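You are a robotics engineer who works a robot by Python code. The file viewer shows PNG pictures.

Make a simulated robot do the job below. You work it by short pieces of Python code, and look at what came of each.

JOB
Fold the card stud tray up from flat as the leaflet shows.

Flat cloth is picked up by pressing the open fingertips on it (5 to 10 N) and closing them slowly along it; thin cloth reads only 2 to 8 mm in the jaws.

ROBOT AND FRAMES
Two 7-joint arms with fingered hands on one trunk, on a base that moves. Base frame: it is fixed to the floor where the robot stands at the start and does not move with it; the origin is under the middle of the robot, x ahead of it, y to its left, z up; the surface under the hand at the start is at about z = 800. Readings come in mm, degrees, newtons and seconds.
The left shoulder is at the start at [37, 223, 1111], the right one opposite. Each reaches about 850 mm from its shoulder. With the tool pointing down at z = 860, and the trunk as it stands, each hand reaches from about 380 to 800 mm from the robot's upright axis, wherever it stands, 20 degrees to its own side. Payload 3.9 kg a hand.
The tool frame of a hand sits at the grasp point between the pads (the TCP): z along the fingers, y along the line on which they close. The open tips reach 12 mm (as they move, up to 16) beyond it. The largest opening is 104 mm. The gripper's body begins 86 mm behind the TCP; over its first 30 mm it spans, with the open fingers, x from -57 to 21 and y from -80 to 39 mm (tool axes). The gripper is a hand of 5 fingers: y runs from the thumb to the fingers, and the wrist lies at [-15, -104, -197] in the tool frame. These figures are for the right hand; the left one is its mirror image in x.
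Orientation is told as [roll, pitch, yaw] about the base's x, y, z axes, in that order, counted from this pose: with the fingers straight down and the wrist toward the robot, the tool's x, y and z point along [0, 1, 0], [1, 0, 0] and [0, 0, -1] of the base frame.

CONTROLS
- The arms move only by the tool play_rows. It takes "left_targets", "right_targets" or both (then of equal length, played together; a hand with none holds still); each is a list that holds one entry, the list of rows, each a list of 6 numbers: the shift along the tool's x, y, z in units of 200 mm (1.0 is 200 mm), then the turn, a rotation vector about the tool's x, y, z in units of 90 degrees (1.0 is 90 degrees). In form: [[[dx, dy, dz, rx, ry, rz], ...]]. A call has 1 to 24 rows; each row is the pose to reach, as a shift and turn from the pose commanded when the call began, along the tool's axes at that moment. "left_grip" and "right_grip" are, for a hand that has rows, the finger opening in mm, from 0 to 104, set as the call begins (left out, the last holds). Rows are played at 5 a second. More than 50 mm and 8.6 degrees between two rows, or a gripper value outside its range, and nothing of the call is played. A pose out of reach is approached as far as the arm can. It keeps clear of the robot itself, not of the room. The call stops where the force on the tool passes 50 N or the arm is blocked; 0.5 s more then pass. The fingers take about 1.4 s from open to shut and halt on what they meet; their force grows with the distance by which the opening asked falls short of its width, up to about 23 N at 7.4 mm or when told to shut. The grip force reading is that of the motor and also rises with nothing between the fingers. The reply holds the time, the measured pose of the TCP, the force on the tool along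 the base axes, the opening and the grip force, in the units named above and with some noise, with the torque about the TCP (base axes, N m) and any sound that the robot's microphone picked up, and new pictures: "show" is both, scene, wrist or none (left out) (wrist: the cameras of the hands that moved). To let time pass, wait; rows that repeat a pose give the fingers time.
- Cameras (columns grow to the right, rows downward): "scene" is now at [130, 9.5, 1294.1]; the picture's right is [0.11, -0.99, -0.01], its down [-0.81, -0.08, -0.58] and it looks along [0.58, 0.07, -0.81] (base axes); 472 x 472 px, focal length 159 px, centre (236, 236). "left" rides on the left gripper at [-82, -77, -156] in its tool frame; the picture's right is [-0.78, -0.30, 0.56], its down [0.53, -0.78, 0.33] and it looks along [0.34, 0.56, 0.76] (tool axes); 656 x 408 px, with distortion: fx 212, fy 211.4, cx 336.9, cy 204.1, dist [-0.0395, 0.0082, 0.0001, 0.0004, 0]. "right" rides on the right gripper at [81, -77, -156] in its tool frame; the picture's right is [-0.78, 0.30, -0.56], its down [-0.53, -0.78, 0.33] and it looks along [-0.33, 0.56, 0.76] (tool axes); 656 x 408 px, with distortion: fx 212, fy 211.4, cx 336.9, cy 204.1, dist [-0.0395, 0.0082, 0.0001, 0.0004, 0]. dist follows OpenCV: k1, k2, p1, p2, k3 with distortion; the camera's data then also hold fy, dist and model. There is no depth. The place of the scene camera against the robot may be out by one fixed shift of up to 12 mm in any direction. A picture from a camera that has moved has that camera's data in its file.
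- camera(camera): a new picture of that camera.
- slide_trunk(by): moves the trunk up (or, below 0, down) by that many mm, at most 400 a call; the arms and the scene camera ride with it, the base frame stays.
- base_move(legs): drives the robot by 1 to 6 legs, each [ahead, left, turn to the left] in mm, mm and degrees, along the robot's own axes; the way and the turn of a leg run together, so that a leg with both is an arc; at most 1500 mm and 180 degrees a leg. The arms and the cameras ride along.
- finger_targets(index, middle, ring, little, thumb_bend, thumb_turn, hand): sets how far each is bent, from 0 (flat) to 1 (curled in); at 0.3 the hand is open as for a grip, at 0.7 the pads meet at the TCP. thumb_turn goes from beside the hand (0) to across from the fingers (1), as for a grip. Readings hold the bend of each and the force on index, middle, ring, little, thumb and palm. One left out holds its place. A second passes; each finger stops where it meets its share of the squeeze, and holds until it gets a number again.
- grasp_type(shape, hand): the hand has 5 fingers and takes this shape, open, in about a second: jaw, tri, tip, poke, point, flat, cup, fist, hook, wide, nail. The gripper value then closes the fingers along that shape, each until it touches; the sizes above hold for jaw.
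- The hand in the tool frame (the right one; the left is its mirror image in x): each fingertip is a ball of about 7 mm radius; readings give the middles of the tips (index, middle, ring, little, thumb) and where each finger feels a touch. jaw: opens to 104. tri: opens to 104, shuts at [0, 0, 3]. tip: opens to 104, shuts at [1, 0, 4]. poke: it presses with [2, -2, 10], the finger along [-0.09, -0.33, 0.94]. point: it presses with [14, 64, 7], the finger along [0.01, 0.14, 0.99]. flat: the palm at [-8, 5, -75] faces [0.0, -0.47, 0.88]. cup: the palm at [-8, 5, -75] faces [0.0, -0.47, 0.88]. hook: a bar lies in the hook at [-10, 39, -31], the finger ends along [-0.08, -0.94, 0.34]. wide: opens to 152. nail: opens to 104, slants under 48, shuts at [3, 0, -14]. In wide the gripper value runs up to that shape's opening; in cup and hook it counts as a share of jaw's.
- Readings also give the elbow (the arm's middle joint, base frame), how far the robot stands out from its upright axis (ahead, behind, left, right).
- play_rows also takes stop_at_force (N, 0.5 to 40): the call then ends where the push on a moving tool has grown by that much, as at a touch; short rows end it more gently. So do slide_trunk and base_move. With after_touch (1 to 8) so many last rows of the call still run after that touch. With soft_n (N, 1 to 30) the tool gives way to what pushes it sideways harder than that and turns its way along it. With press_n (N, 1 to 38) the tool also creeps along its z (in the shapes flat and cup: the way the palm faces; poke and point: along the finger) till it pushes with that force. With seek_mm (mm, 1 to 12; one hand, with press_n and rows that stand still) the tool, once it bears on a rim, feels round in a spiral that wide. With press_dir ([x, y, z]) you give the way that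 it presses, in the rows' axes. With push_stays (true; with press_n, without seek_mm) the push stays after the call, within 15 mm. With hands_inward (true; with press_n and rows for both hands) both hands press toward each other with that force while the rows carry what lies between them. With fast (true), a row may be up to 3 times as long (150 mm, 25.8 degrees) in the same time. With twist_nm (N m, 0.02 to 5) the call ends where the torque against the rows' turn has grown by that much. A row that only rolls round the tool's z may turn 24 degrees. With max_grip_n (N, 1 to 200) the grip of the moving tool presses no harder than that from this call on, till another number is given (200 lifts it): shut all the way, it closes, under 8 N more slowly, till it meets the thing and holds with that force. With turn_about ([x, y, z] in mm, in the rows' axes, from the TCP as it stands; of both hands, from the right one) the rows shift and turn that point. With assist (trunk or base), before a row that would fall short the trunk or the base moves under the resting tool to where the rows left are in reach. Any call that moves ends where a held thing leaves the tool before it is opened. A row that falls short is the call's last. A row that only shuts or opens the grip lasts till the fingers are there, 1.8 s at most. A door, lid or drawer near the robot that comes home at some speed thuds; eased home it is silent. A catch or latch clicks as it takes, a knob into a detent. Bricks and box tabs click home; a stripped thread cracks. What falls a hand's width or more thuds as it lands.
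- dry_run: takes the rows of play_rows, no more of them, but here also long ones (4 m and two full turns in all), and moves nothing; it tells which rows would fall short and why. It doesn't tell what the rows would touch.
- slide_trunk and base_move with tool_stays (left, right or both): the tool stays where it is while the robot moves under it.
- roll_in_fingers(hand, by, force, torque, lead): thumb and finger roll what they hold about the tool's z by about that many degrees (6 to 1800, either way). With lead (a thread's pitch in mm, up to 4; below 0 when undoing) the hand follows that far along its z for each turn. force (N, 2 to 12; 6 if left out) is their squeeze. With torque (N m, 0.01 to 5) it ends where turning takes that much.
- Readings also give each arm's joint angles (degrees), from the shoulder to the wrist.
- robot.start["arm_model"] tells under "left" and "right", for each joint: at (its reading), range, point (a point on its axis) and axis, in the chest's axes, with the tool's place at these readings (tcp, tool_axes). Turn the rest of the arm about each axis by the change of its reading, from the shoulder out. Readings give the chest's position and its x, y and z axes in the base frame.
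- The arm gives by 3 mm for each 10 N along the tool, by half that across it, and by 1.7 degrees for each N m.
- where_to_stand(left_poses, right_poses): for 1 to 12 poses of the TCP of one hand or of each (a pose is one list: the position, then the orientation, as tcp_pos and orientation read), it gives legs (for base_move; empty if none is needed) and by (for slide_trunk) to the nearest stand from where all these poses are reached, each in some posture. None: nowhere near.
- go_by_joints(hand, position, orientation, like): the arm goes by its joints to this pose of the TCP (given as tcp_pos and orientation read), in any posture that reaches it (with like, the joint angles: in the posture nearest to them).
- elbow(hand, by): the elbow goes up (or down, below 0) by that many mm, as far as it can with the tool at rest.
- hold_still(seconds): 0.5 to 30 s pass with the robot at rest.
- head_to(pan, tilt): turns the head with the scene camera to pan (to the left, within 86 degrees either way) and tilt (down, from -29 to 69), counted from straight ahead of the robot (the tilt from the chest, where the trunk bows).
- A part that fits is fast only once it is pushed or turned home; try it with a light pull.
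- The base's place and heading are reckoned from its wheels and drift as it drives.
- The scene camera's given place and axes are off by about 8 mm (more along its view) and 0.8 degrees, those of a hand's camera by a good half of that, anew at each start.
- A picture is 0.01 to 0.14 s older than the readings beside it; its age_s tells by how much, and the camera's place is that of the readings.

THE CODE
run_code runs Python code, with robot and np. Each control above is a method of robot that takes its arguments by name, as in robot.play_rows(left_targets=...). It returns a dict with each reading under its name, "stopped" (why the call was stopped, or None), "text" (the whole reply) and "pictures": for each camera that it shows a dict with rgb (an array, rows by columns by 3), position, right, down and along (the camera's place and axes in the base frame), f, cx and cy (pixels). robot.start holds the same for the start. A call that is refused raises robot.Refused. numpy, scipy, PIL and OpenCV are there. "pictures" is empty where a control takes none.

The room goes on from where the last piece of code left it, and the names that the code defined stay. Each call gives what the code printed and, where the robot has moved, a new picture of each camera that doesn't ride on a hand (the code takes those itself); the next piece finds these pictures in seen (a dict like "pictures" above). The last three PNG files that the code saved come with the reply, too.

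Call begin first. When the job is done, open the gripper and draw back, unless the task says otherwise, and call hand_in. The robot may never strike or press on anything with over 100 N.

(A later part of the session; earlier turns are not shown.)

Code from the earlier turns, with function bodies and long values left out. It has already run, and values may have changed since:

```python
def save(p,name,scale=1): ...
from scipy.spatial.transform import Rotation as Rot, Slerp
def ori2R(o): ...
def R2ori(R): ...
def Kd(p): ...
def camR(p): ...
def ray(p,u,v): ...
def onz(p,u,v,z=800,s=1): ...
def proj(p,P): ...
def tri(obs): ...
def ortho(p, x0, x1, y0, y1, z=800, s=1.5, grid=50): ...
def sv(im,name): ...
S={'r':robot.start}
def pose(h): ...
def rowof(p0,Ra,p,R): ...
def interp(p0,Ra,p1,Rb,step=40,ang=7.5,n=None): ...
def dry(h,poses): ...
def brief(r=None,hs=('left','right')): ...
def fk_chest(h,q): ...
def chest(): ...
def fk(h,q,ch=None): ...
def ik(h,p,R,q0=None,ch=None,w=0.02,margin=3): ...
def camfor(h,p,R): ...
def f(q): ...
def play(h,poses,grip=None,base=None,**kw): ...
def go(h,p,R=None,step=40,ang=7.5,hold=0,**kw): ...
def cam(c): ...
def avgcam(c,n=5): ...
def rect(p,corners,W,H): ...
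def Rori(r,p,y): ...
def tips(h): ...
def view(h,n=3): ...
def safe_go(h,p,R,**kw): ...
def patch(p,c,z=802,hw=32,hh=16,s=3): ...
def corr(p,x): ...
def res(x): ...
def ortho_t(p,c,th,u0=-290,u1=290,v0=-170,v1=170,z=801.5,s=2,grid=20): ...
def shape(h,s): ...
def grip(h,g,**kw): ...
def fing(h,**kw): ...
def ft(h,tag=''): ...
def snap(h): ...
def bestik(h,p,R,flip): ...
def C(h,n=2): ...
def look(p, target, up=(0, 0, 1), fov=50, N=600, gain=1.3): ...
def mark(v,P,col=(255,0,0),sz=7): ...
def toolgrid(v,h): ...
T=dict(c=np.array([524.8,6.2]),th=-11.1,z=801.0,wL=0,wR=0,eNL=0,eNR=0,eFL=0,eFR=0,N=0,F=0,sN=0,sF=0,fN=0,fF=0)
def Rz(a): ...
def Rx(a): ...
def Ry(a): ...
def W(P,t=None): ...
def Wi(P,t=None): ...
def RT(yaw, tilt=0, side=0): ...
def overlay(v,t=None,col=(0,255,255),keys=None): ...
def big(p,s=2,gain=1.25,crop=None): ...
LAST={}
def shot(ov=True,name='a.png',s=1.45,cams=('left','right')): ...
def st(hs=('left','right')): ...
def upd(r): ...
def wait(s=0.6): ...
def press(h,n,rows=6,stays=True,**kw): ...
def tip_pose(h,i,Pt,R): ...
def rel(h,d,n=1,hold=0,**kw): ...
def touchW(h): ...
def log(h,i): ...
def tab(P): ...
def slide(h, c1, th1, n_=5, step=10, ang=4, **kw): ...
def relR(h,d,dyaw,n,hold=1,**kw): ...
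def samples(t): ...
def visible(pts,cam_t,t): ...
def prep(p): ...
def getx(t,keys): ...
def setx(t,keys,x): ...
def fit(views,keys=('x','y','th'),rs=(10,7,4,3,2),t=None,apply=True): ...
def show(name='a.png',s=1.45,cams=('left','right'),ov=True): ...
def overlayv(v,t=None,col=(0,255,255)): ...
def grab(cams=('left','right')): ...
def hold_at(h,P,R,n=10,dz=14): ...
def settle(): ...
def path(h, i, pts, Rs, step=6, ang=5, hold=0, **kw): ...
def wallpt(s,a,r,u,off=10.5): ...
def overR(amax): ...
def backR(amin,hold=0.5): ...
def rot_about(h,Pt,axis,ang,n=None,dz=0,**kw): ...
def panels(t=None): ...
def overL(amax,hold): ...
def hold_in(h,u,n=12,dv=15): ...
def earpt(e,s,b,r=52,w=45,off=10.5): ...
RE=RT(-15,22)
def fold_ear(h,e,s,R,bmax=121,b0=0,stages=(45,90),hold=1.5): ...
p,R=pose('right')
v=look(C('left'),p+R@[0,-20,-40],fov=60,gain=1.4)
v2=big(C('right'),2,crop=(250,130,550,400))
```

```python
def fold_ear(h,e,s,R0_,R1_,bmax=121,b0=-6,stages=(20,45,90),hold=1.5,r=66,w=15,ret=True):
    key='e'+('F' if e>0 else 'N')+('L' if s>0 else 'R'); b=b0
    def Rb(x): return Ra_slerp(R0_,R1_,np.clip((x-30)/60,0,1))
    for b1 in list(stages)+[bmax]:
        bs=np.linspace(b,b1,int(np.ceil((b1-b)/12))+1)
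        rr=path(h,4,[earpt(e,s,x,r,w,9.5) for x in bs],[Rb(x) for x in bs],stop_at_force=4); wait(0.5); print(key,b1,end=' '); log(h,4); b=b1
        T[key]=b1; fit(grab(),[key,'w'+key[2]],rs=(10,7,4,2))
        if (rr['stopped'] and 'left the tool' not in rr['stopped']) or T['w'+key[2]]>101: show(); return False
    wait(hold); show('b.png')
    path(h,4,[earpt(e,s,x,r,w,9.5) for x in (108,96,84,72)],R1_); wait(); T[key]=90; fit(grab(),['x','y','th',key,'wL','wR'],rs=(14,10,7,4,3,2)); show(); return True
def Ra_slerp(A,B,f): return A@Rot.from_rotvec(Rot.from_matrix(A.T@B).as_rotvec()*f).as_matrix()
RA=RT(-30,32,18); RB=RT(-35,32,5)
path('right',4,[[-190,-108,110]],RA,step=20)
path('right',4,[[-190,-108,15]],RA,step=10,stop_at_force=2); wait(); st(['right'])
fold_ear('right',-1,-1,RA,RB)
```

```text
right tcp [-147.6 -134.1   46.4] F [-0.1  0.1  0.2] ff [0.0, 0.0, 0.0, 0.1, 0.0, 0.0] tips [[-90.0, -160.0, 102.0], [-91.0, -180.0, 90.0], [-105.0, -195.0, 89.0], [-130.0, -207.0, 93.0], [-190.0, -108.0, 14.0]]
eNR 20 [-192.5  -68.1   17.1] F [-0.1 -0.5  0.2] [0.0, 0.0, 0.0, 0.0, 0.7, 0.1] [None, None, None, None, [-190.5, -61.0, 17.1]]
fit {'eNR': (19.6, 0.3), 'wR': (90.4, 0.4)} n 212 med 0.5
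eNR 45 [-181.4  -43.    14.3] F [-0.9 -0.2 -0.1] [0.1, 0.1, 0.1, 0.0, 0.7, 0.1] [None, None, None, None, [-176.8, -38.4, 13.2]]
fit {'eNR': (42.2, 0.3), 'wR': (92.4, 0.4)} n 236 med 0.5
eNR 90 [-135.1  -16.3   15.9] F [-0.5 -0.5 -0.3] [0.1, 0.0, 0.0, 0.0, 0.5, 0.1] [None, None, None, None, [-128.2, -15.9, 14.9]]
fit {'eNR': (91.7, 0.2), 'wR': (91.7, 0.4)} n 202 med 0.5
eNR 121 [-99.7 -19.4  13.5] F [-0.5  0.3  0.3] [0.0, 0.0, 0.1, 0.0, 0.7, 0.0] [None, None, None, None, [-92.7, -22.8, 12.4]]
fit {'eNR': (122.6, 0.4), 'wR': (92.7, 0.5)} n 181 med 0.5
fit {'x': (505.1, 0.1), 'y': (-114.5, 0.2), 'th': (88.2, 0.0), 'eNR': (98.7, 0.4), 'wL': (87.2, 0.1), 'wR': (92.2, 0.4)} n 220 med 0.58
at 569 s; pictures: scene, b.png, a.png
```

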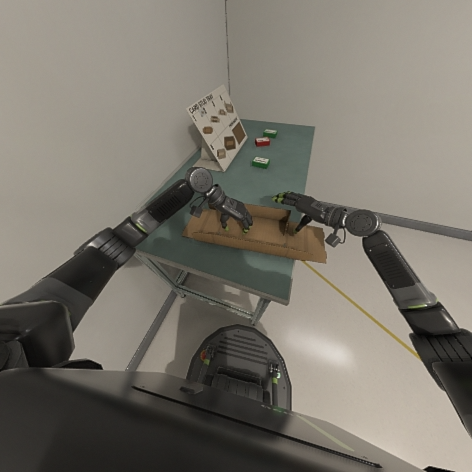

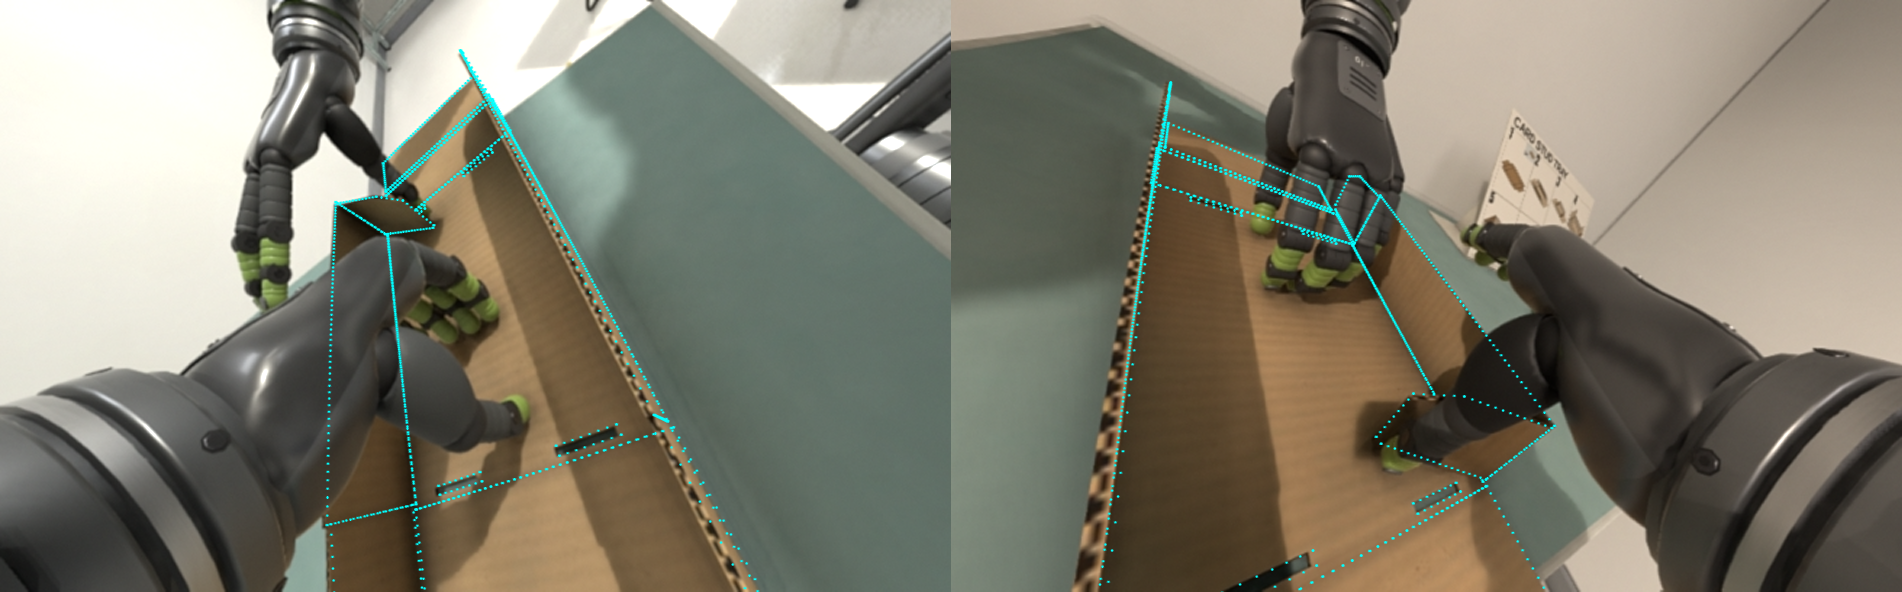

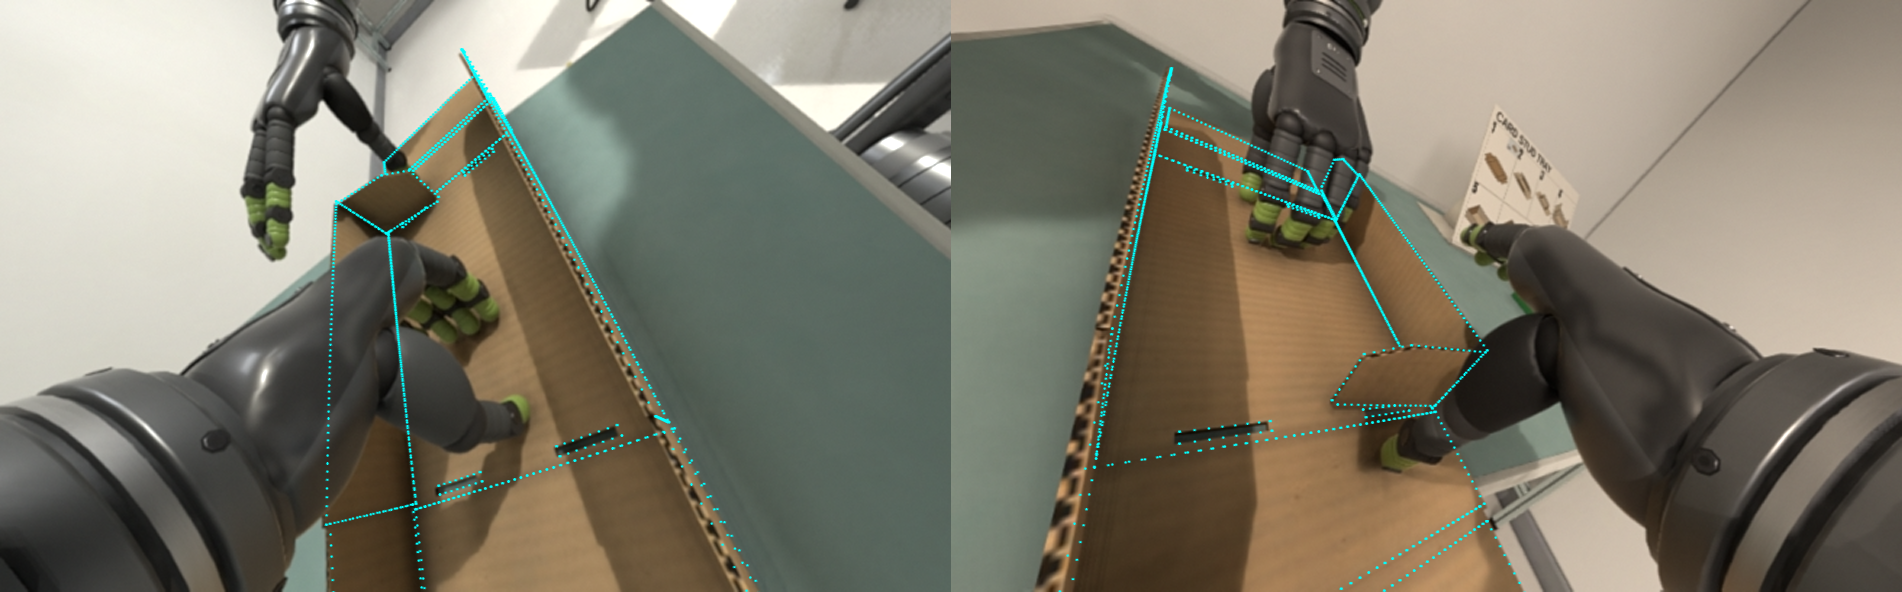

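```python
def ear_back(h,e,s,R,bmin,hold=1.0):
    key='e'+('F' if e>0 else 'N')+('L' if s>0 else 'R')
    p=Wi(tips(h))[4]
    path(h,4,[[p[0],p[1],85],earpt(e,s,T[key]+14,62,85,-9),earpt(e,s,T[key]+14,62,42,-9)],R,step=10,stop_at_force=2)
    path(h,4,[earpt(e,s,x,62,42,-8.5) for x in (T[key],90,bmin)],R,stop_at_force=3); wait(hold); log(h,4)
    T[key]=bmin; fit(grab(),[key,'w'+key[2]])
    path(h,4,[earpt(e,s,x,62,42,-9) for x in (90,106)],R); wait(); T[key]=90; fit(grab(),['x','y','th',key,'wL','wR'])
    path(h,4,[earpt(e,s,106,62,100,-9)],R,step=12)
ear_back('right',-1,-1,RT(-35,20,0),75)
RA=RT(-35,32,-8); RB=RT(-35,32,0)
path('right',4,[[-190,108,100]],RA,step=20)
path('right',4,[[-190,108,15]],RA,step=10,stop_at_force=2); wait(); st(['right'])
fold_ear('right',-1,1,RA,RB,bmax=111)
```

```text
[-133.   -21.    42.1] F [ 0.1  0.  -0.1] [0.0, 0.0, 0.1, 0.0, 0.0, 0.0] []
fit {'eNR': (75.2, 0.2), 'wR': (90.7, 0.5)} n 210 med 0.5
fit {'x': (504.7, 0.1), 'y': (-114.9, 0.2), 'th': (88.3, 0.0), 'eNR': (88.9, 0.4), 'wL': (87.4, 0.1), 'wR': (90.3, 0.5)} n 208 med 0.52
right tcp [-147.6   80.1   49.4] F [-0.1 -0.1  0.2] ff [0.1, 0.0, 0.0, 0.1, 0.0, 0.0] tips [[-88.0, 52.0, 102.0], [-97.0, 32.0, 97.0], [-114.0, 22.0, 104.0], [-140.0, 21.0, 116.0], [-190.0, 109.0, 16.0]]
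eNL 20 [-189.    67.2   15.4] F [0.1 1.3 0.1] [0.0, 0.0, 0.0, 0.1, 0.6, 0.0] [None, None, None, None, [-187.0, 59.9, 15.0]]
fit {'eNL': (21.9, 0.5), 'wL': (88.1, 0.1)} n 202 med 0.5
eNL 45 [-179.    42.2   13.5] F [-0.1  1.1 -0. ] [0.0, 0.1, 0.1, 0.0, 0.7, 0.1] [None, None, None, None, [-174.1, 36.4, 13.0]]
fit {'eNL': (45.8, 0.5), 'wL': (88.1, 0.1)} n 196 med 0.5
eNL 90 [-136.6   15.5   15.2] F [0.  0.5 0.4] [0.1, 0.1, 0.1, 0.0, 0.5, 0.0] [None, None, None, None, [-128.9, 14.8, 15.6]]
fit {'eNL': (89.4, 0.3), 'wL': (88.1, 0.1)} n 195 med 0.54
eNL 111 [-111.7   16.9   15.7] F [-0.7  0.3 -0.1] [0.1, 0.0, 0.0, 0.1, 0.5, 0.0] [None, None, None, None, [-105.6, 18.9, 14.7]]
fit {'eNL': (110.1, 0.2), 'wL': (86.9, 0.1)} n 195 med 0.5
fit {'x': (503.6, 0.2), 'y': (-114.7, 0.2), 'th': (88.3, 0.1), 'eNL': (79.2, 0.4), 'wL': (87.2, 0.2), 'wR': (91.7, 0.6)} n 200 med 0.51
at 608 s; pictures: scene, b.png, a.png
```

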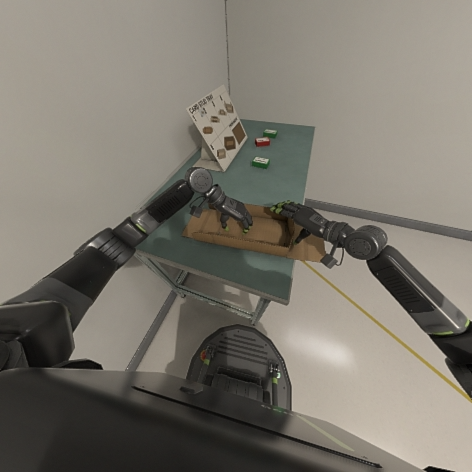

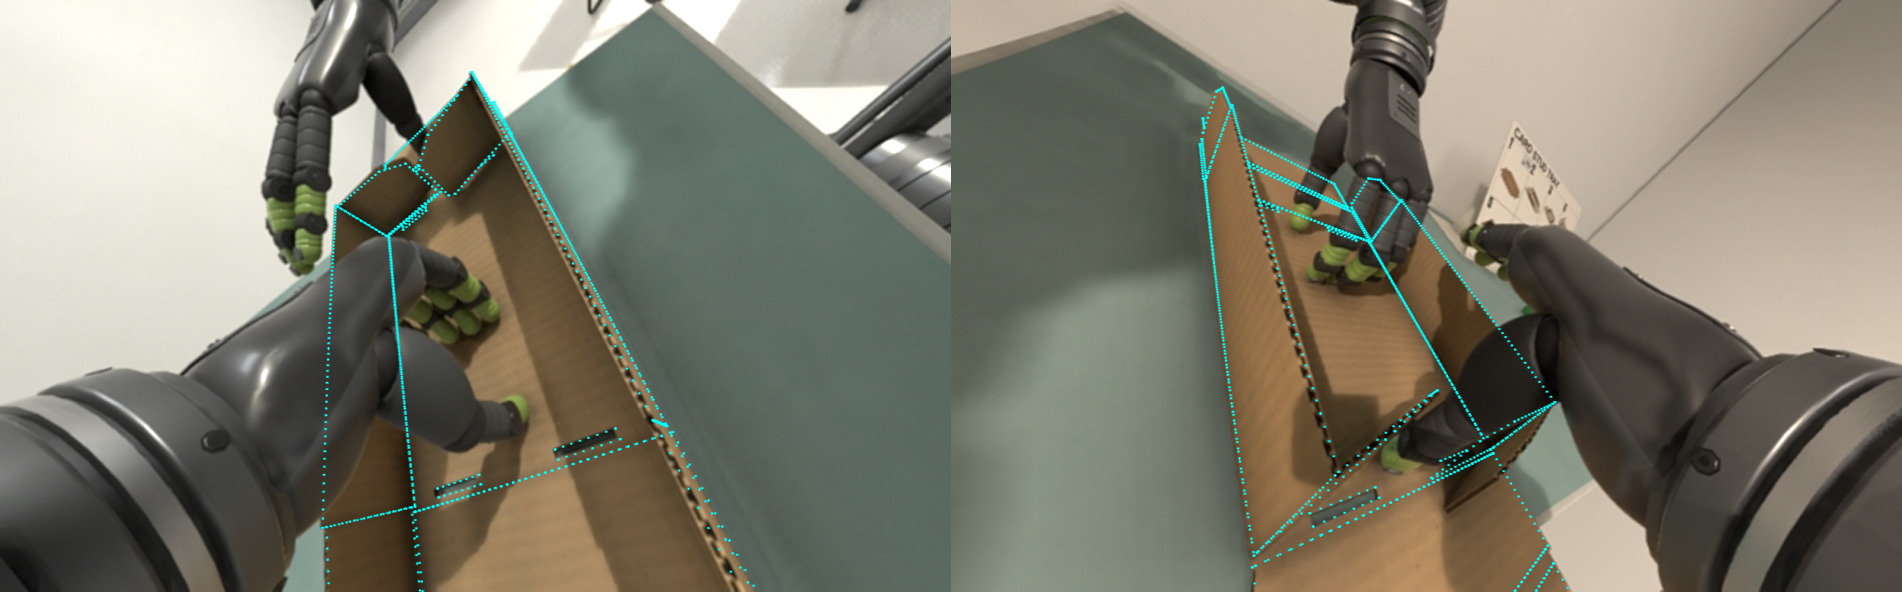

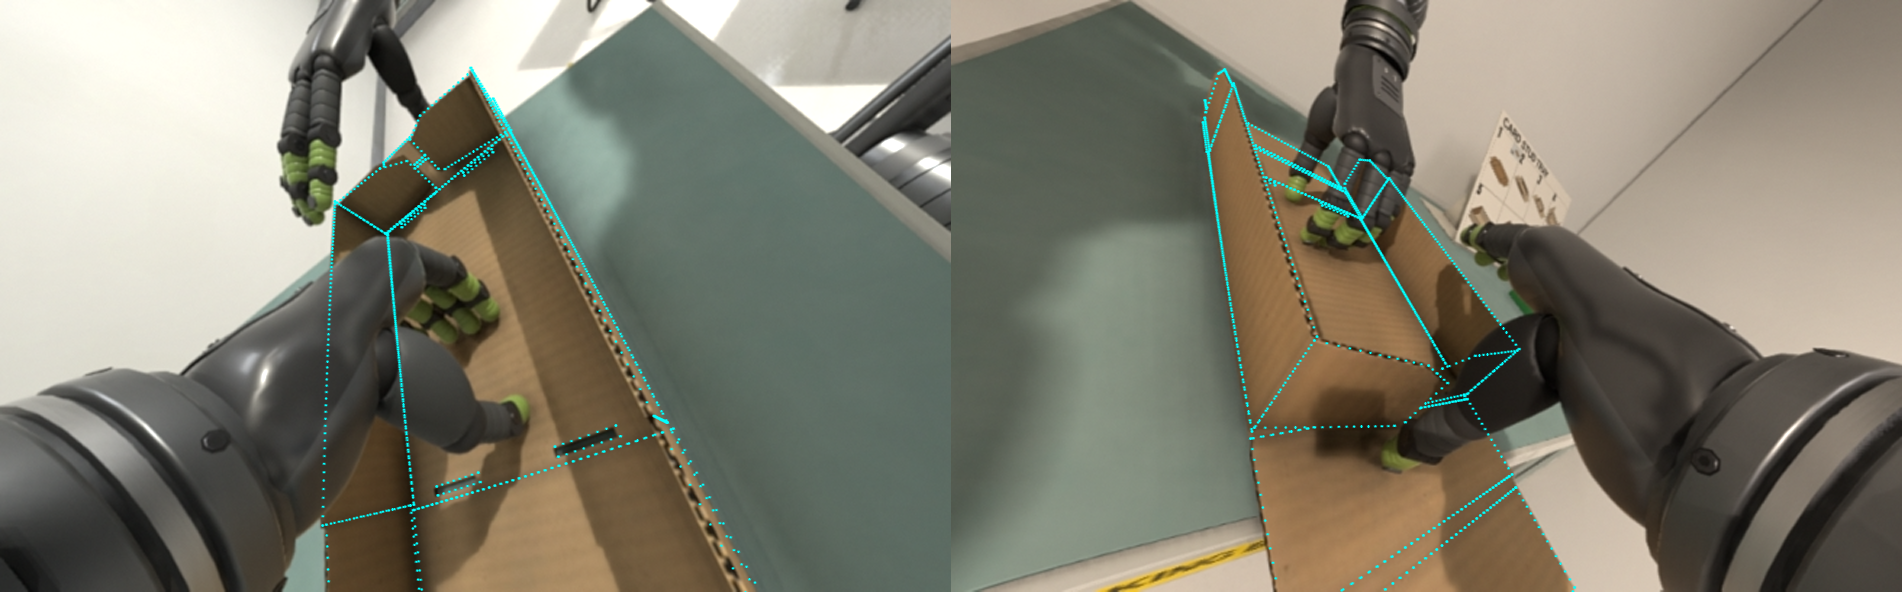

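```python
fold_ear('right',-1,1,RB,RB,bmax=119,b0=72,stages=())
p=Wi(tips('right'))[4]
path('right',4,[[p[0]-8,p[1],100],[-190,0,110]],RB,step=12); wait()
T['eNR']=78; fit(grab(),['x','y','th','eNR','eNL','wL','wR'],rs=(14,10,7,4,3,2)); show()
```

```text
eNL 119 [-105.6   18.3   15.6] F [-0.5  0.1  0.3] [0.0, 0.1, 0.0, 0.1, 0.4, 0.1] [None, None, None, None, [-98.0, 21.1, 15.3]]
fit {'eNL': (116.1, 0.3), 'wL': (88.5, 0.1)} n 196 med 0.97
fit {'x': (504.5, 0.2), 'y': (-114.3, 0.2), 'th': (88.2, 0.1), 'eNL': (85.1, 0.4), 'wL': (87.1, 0.2), 'wR': (91.3, 0.5)} n 202 med 0.52
fit {'x': (507.9, 0.2), 'y': (-114.3, 0.3), 'th': (88.1, 0.1), 'eNR': (76.5, 0.5), 'eNL': (86.0, 0.5), 'wL': (85.4, 0.2), 'wR': (93.5, 0.4)} n 240 med 0.6
at 619 s; pictures: scene, b.png, a.png
```

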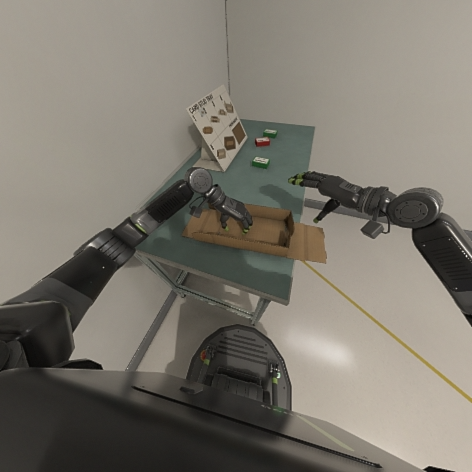

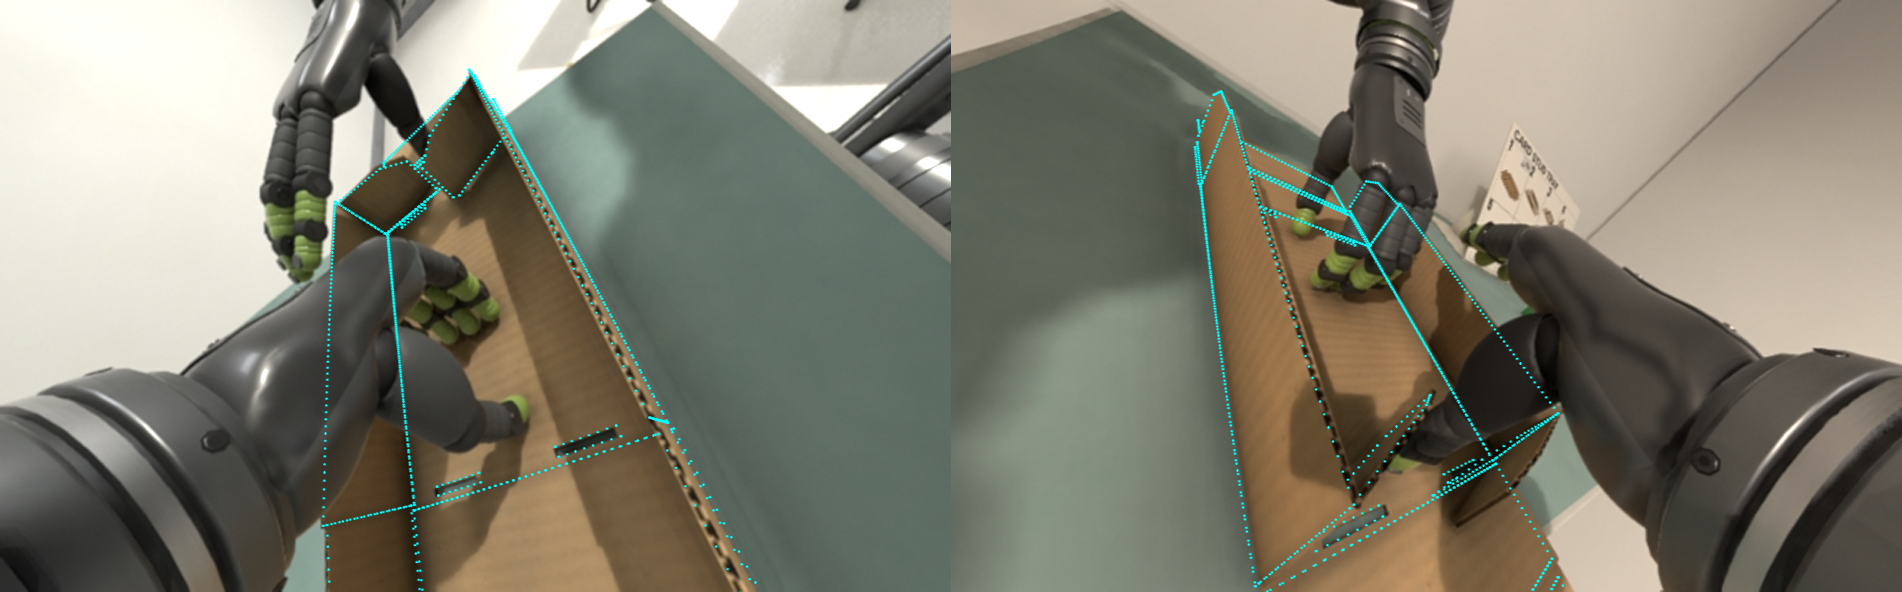

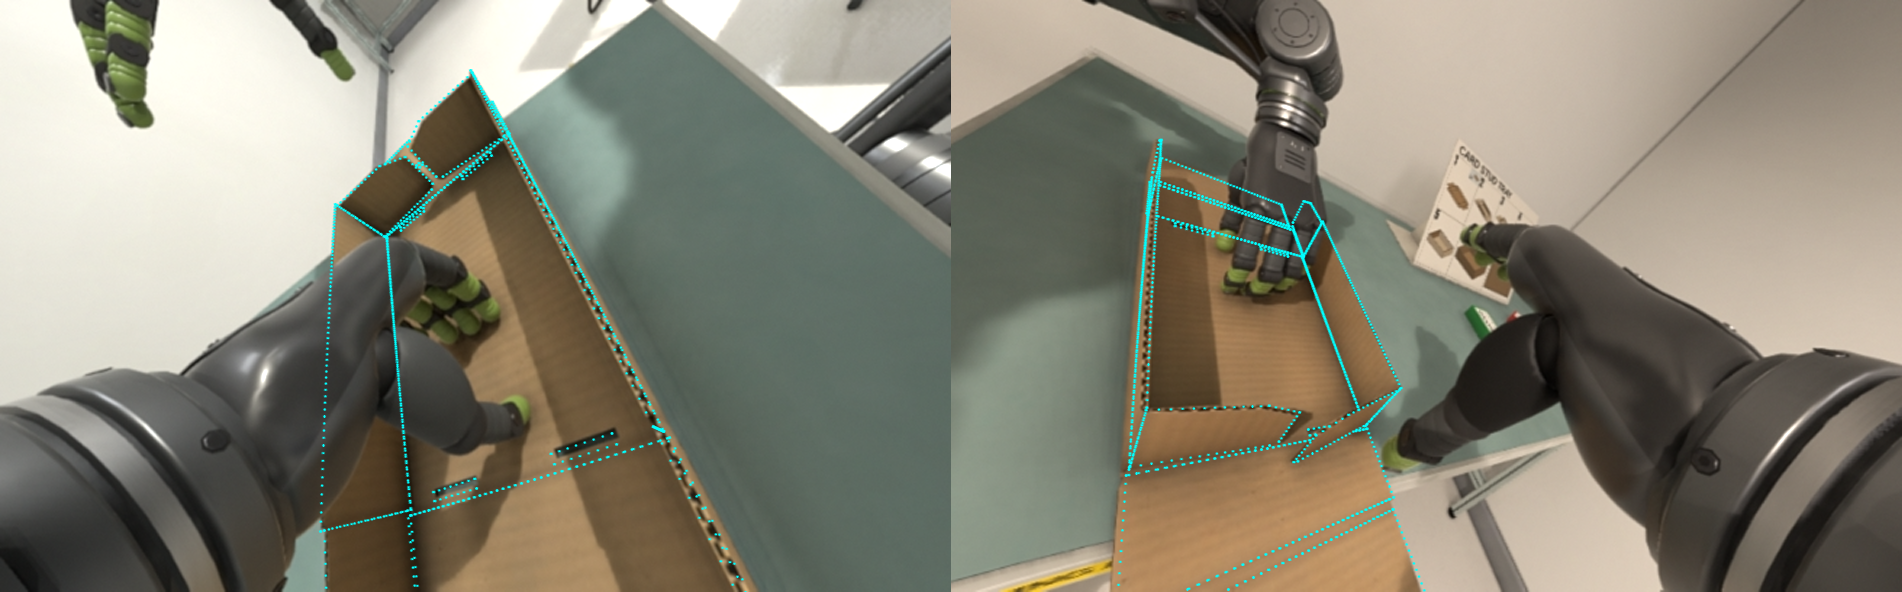

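```python
T['c']=np.array([504.5,-114.4]); T['wL']=87; T['wR']=91
RB=RT(-35,32,5)
q=earpt(-1,-1,62,66,15,9.5)
path('right',4,[[q[0],q[1],100],q],RB,step=10,stop_at_force=2)
fold_ear('right',-1,-1,RB,RB,bmax=103,b0=62,stages=(),hold=0.5)
```

```text
eNR 103 [-122.9  -14.4   15.8] F [-0.2 -0.3  0.2] [0.0, 0.0, 0.0, 0.1, 0.0, 0.0] []
fit {'eNR': (102.5, 0.3), 'wR': (90.3, 0.4)} n 193 med 0.5
fit {'x': (505.3, 0.1), 'y': (-113.9, 0.2), 'th': (88.4, 0.0), 'eNR': (88.4, 0.3), 'wL': (86.9, 0.1), 'wR': (93.0, 0.4)} n 235 med 0.51
at 633 s; pictures: scene, b.png, a.png
```

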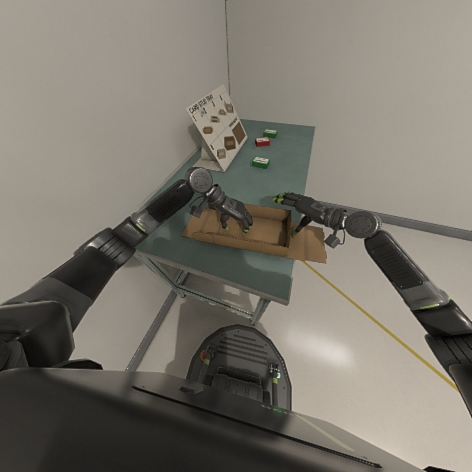

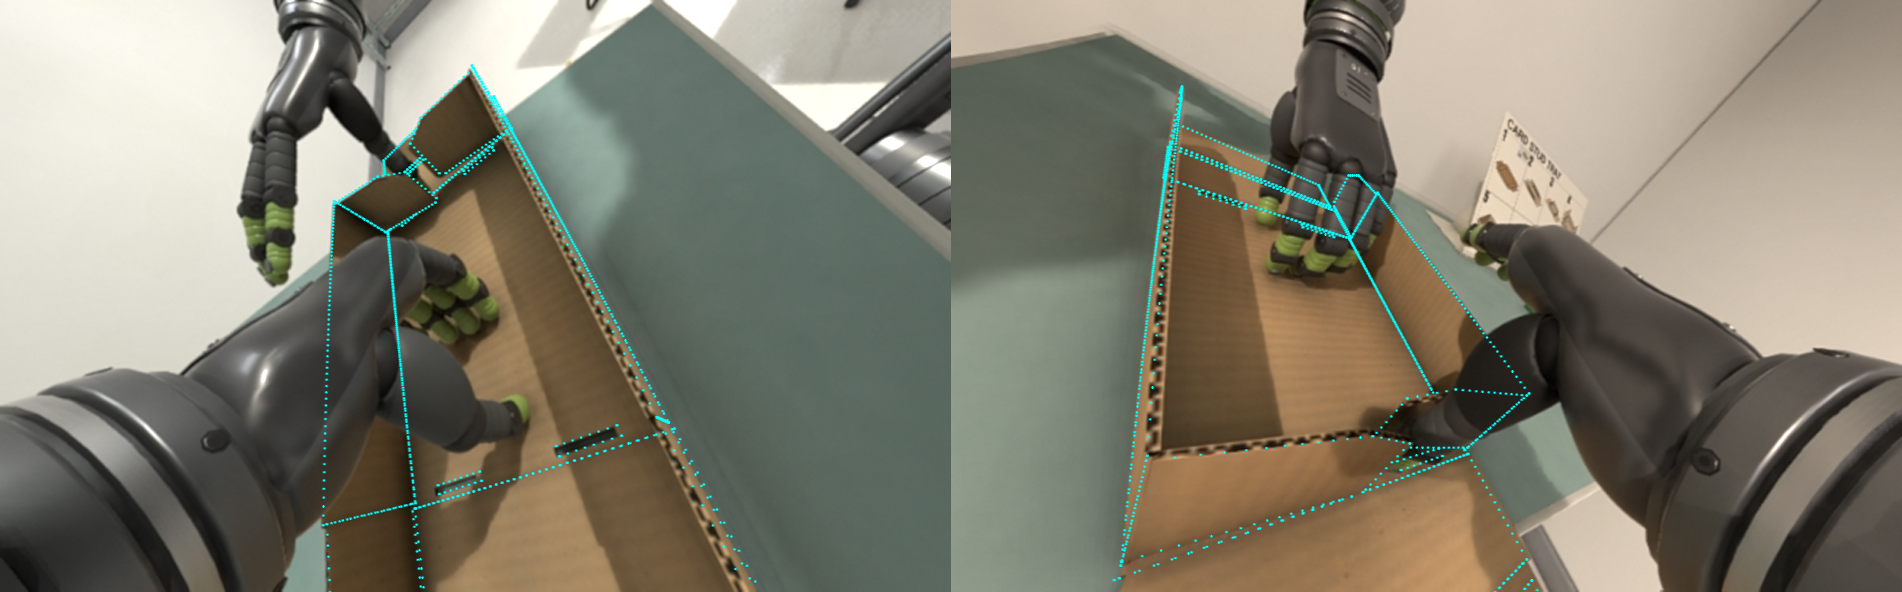

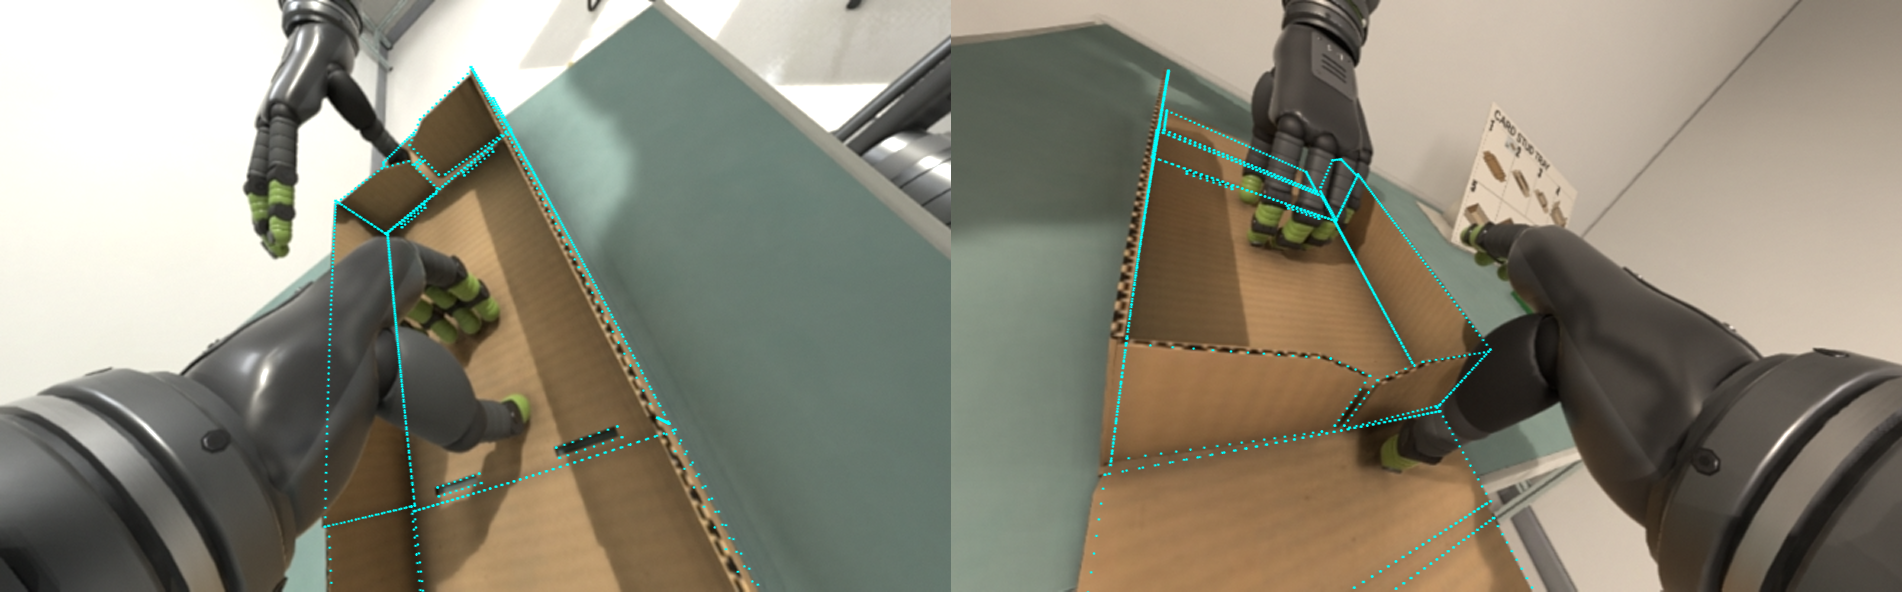

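```python
p=Wi(tips('right'))[4]
path('right',4,[[p[0]-8,p[1],110],[-190,0,130]],RB,step=12)
rel('left',[0,0,95],8)
path('left',[0,0,0],[[170,0,140]],RT(-165,15),step=25,ang=7)
shape('right','jaw'); hold_in('right',-55)
shape('left','jaw'); fing('left',index=0.12,middle=0.15,ring=0.15,little=0.12); ft('left')
LA=RT(-150,32,-18); LB=RT(-145,32,-5)
path('left',4,[[190,-108,110]],LA,step=20); wait(); fit(grab(),['x','y','th','eFR','eFL','wL','wR'])
path('left',4,[[190,-108,15]],LA,step=10,stop_at_force=2); wait(); st()
fold_ear('left',1,-1,LA,LB,bmax=116)
```

```text
t 652.5 stopped stopped in row 7 (right hand): the force on the tool changed by as much as was asked; the commanded pose now lies on the row's line, as far along as the tool got
  right [488.1, -168.7, 814.3] [-0.1, -0.1, 86.5] F [0.1, 0.0, 1.2] open 50.1 ff [0.4, 0.1, 0.0, 0.1, 0.3, 0.0] J [ 62.  26. -59.  89.  81. -72. -36.]
t 653.9 stopped None
  right [488.9, -168.7, 815.3] [-0.1, -0.1, 86.4] F [-2.0, -0.9, 11.0] open 49.9 ff [4.8, 0.0, 0.0, 0.0, 6.5, 0.1] J [ 62.  25. -59.  88.  81. -72. -36.]
 [0.12, 0.15, 0.15, 0.14, 0.24, 0.98] 128.3 [[-8.8, 82.2, -10.3], [10.8, 83.9, -2.8], [30.3, 80.4, -9.0], [48.3, 67.7, -27.1], [-0.2, -59.5, 0.3]]
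fit {'x': (505.1, 0.2), 'y': (-113.7, 0.1), 'th': (88.5, 0.1), 'eFR': (-0.9, 0.3), 'eFL': (0.1, 0.6), 'wL': (87.0, 0.2), 'wR': (91.8, 0.3)} n 238 med 0.58
left tcp [ 146.4 -135.2   47.6] F [ 0.4  0.  -0.1] ff [0.0, 0.1, 0.0, 0.1, 0.1, 0.0] tips [[88.0, -162.0, 103.0], [90.0, -180.0, 92.0], [102.0, -196.0, 90.0], [128.0, -209.0, 96.0], [190.0, -110.0, 16.0]]
right tcp [-55.6  14.9  13.7] F [ 0.7  0.1 11.5] ff [3.9, 0.2, 0.0, 0.1, 7.5, 0.0] tips [[-24.0, 20.0, 10.0], [-24.0, 3.0, 10.0], [-24.0, -14.0, 14.0], [-23.0, -28.0, 25.0], [-89.0, 16.0, 11.0]]
eFR 20 [190.2 -67.8  14.3] F [-0.2 -0.7  0.3] [0.1, 0.1, 0.0, 0.0, 0.7, 0.0] [None, None, None, None, [188.4, -61.0, 12.9]]
fit {'eFR': (20.4, 0.3), 'wR': (92.3, 0.3)} n 241 med 0.5
eFR 45 [182.3 -42.9  14.4] F [ 0.6 -0.8  0.4] [0.0, 0.0, 0.0, 0.0, 0.7, 0.0] [None, None, None, None, [177.8, -37.3, 14.2]]
fit {'eFR': (41.4, 0.2), 'wR': (92.3, 0.4)} n 256 med 0.5
eFR 90 [133.9 -15.8  15.6] F [ 0.2 -0.6  0.2] [0.1, 0.1, 0.1, 0.0, 0.6, 0.1] [None, None, None, None, [126.4, -14.8, 14.7]]
fit {'eFR': (87.5, 0.3), 'wR': (93.9, 0.5)} n 214 med 1.0
eFR 116 [106.2 -17.3  13.5] F [ 0.8  0.1 -0.2] [0.0, 0.0, 0.0, 0.0, 0.6, 0.0] [None, None, None, None, [99.2, -20.3, 13.8]]
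fit {'eFR': (112.7, 0.3), 'wR': (92.7, 0.5)} n 207 med 1.0
fit {'x': (505.0, 0.1), 'y': (-113.5, 0.1), 'th': (88.5, 0.0), 'eFR': (88.0, 0.3), 'wL': (88.8, 0.1), 'wR': (92.2, 0.4)} n 226 med 0.53
at 679 s; pictures: scene, b.png, a.png
```

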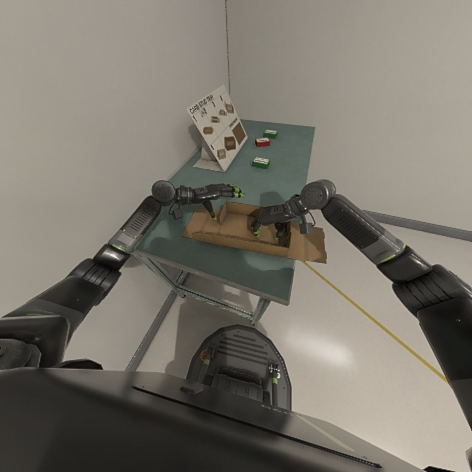

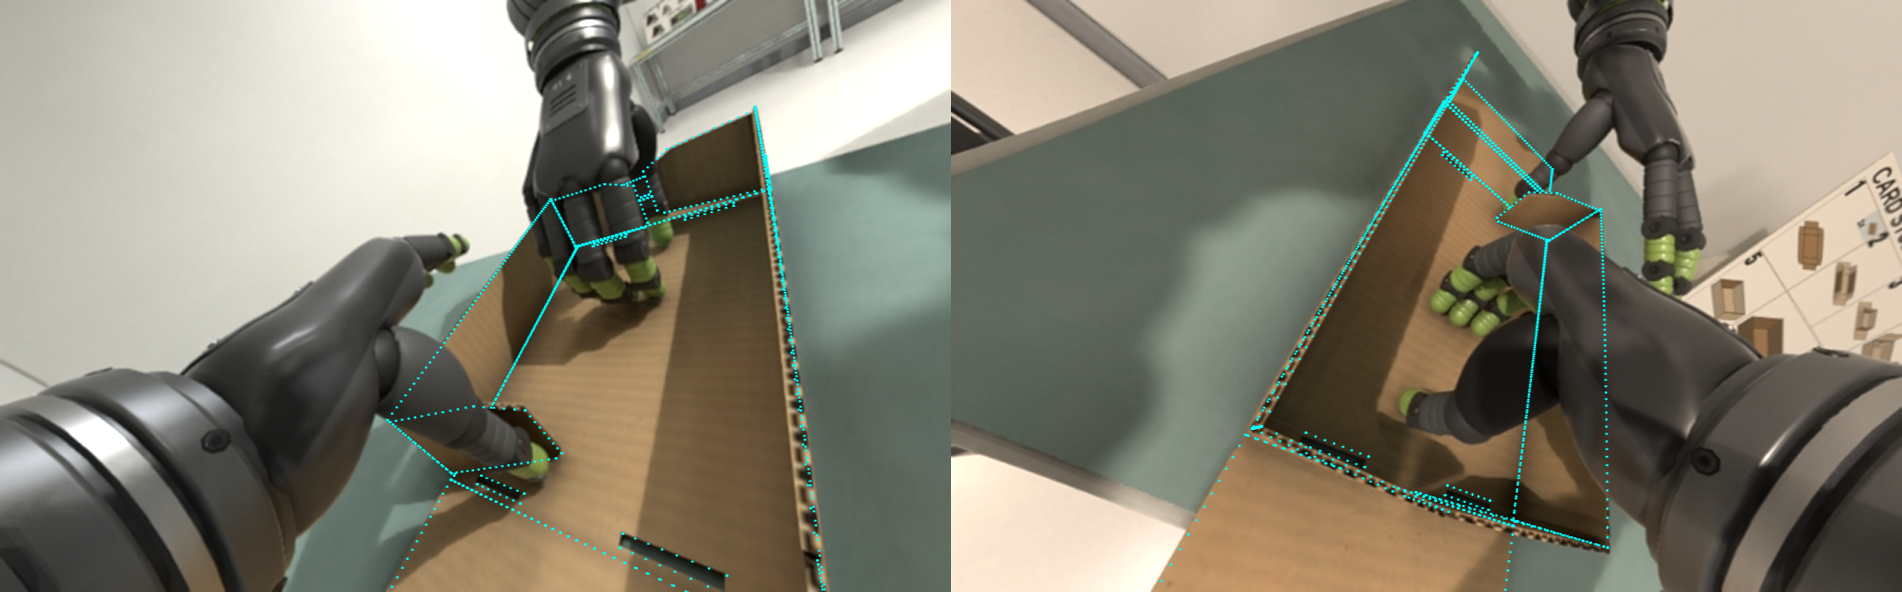

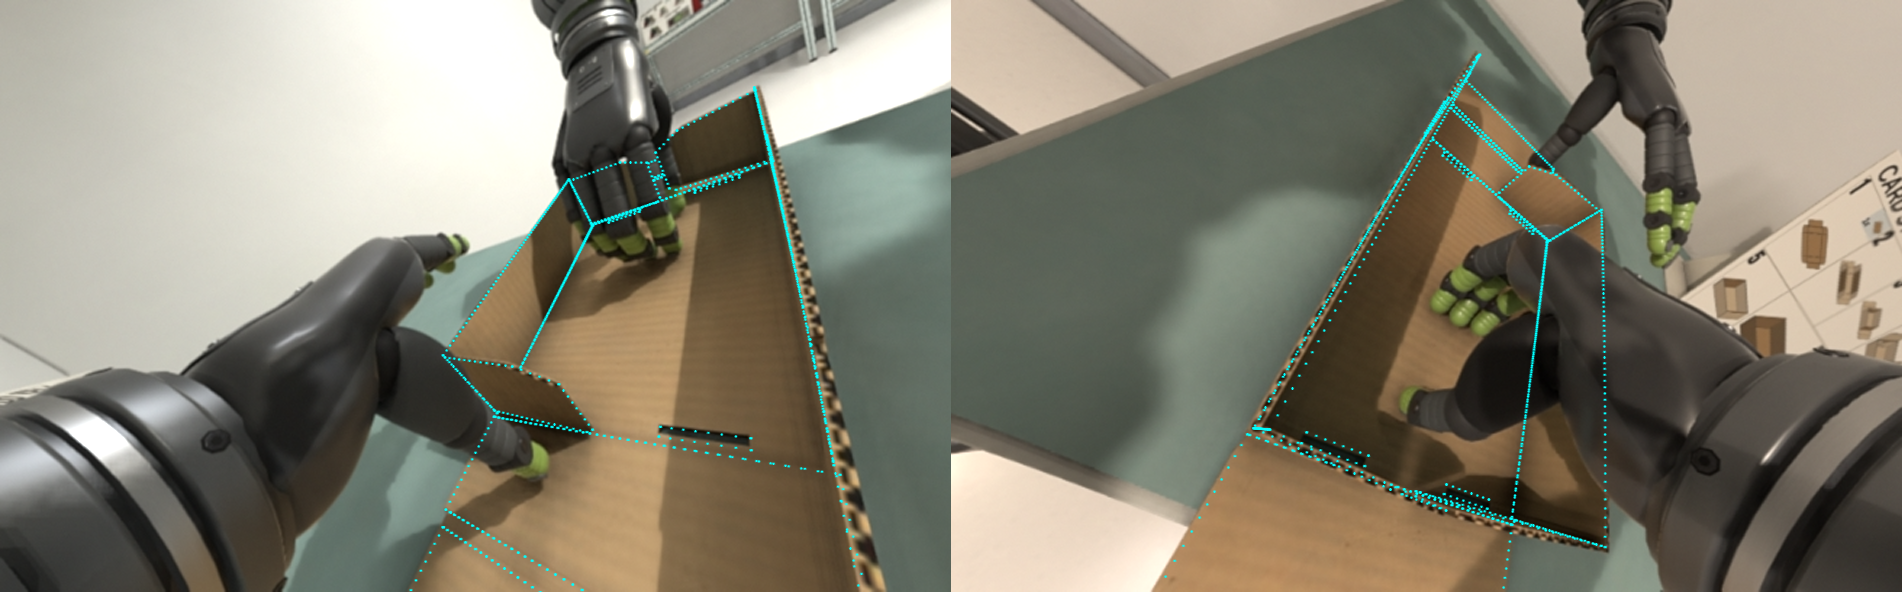

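```python
p=Wi(tips('left'))[4]
LA=RT(-145,32,8); LB2=RT(-145,32,0)
path('left',4,[[p[0]+8,p[1],100],[190,108,100]],[LB,LA],step=14)
print(S['r']['stands out'],S['r']['left_elbow'])
path('left',4,[[190,108,15]],LA,step=10,stop_at_force=2); wait(); st(['left'])
ok=fold_ear('left',1,1,LA,LB2,bmax=121)
p=Wi(tips('left'))[4]
path('left',4,[[p[0]+8,p[1],100],[190,0,120]],LB2,step=12); wait()
fit(grab(),['x','y','th','eNR','eNL','eFR','eFL','wL','wR']); show()
```

```text
[552.0, 402.0, 590.0, 425.0] [73.9, 359.6, 955.8]
left tcp [150.6  78.6  45.8] F [0.1 0.4 0.1] ff [0.0, 0.1, 0.1, 0.0, 0.0, 0.0] tips [[91.0, 50.0, 98.0], [100.0, 31.0, 94.0], [117.0, 20.0, 100.0], [143.0, 19.0, 113.0], [192.0, 107.0, 13.0]]
eFL 20 [189.   67.6  16.9] F [ 0.   0.3 -0.2] [0.0, 0.0, 0.1, 0.0, 0.7, 0.0] [None, None, None, None, [186.4, 60.3, 16.8]]
fit {'eFL': (20.2, 0.6), 'wL': (88.2, 0.2)} n 220 med 0.5
eFL 45 [179.9  43.3  15. ] F [ 0.2  1.1 -0. ] [0.0, 0.0, 0.0, 0.0, 0.6, 0.1] [None, None, None, None, [175.3, 38.2, 15.4]]
fit {'eFL': (42.9, 0.7), 'wL': (88.2, 0.2)} n 232 med 0.5
eFL 90 [136.   13.1  14.1] F [ 0.3  0.2 -0.2] [0.0, 0.0, 0.0, 0.0, 0.4, 0.0] [None, None, None, None, [129.7, 13.0, 13.9]]
fit {'eFL': (87.9, 0.4), 'wL': (88.4, 0.1)} n 212 med 0.5
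eFL 121 [100.5  20.   14.6] F [ 1.  -0.7  0.2] [0.0, 0.1, 0.1, 0.1, 0.5, 0.1] [None, None, None, None, [95.2, 22.9, 13.9]]
fit {'eFL': (119.7, 0.3), 'wL': (88.1, 0.1)} n 227 med 0.57
fit {'x': (505.2, 0.2), 'y': (-114.5, 0.1), 'th': (88.5, 0.1), 'eFL': (84.9, 0.3), 'wL': (88.7, 0.2), 'wR': (92.2, 0.6)} n 228 med 0.58
fit {'x': (504.6, 0.2), 'y': (-114.5, 0.2), 'th': (88.5, 0.1), 'eNR': (87.1, 0.2), 'eNL': (86.9, 0.2), 'eFR': (80.4, 0.4), 'eFL': (85.8, 0.4), 'wL': (88.9, 0.2), 'wR': (91.2, 0.5)} n 243 med 0.5
at 710 s; pictures: scene, b.png, a.png
```

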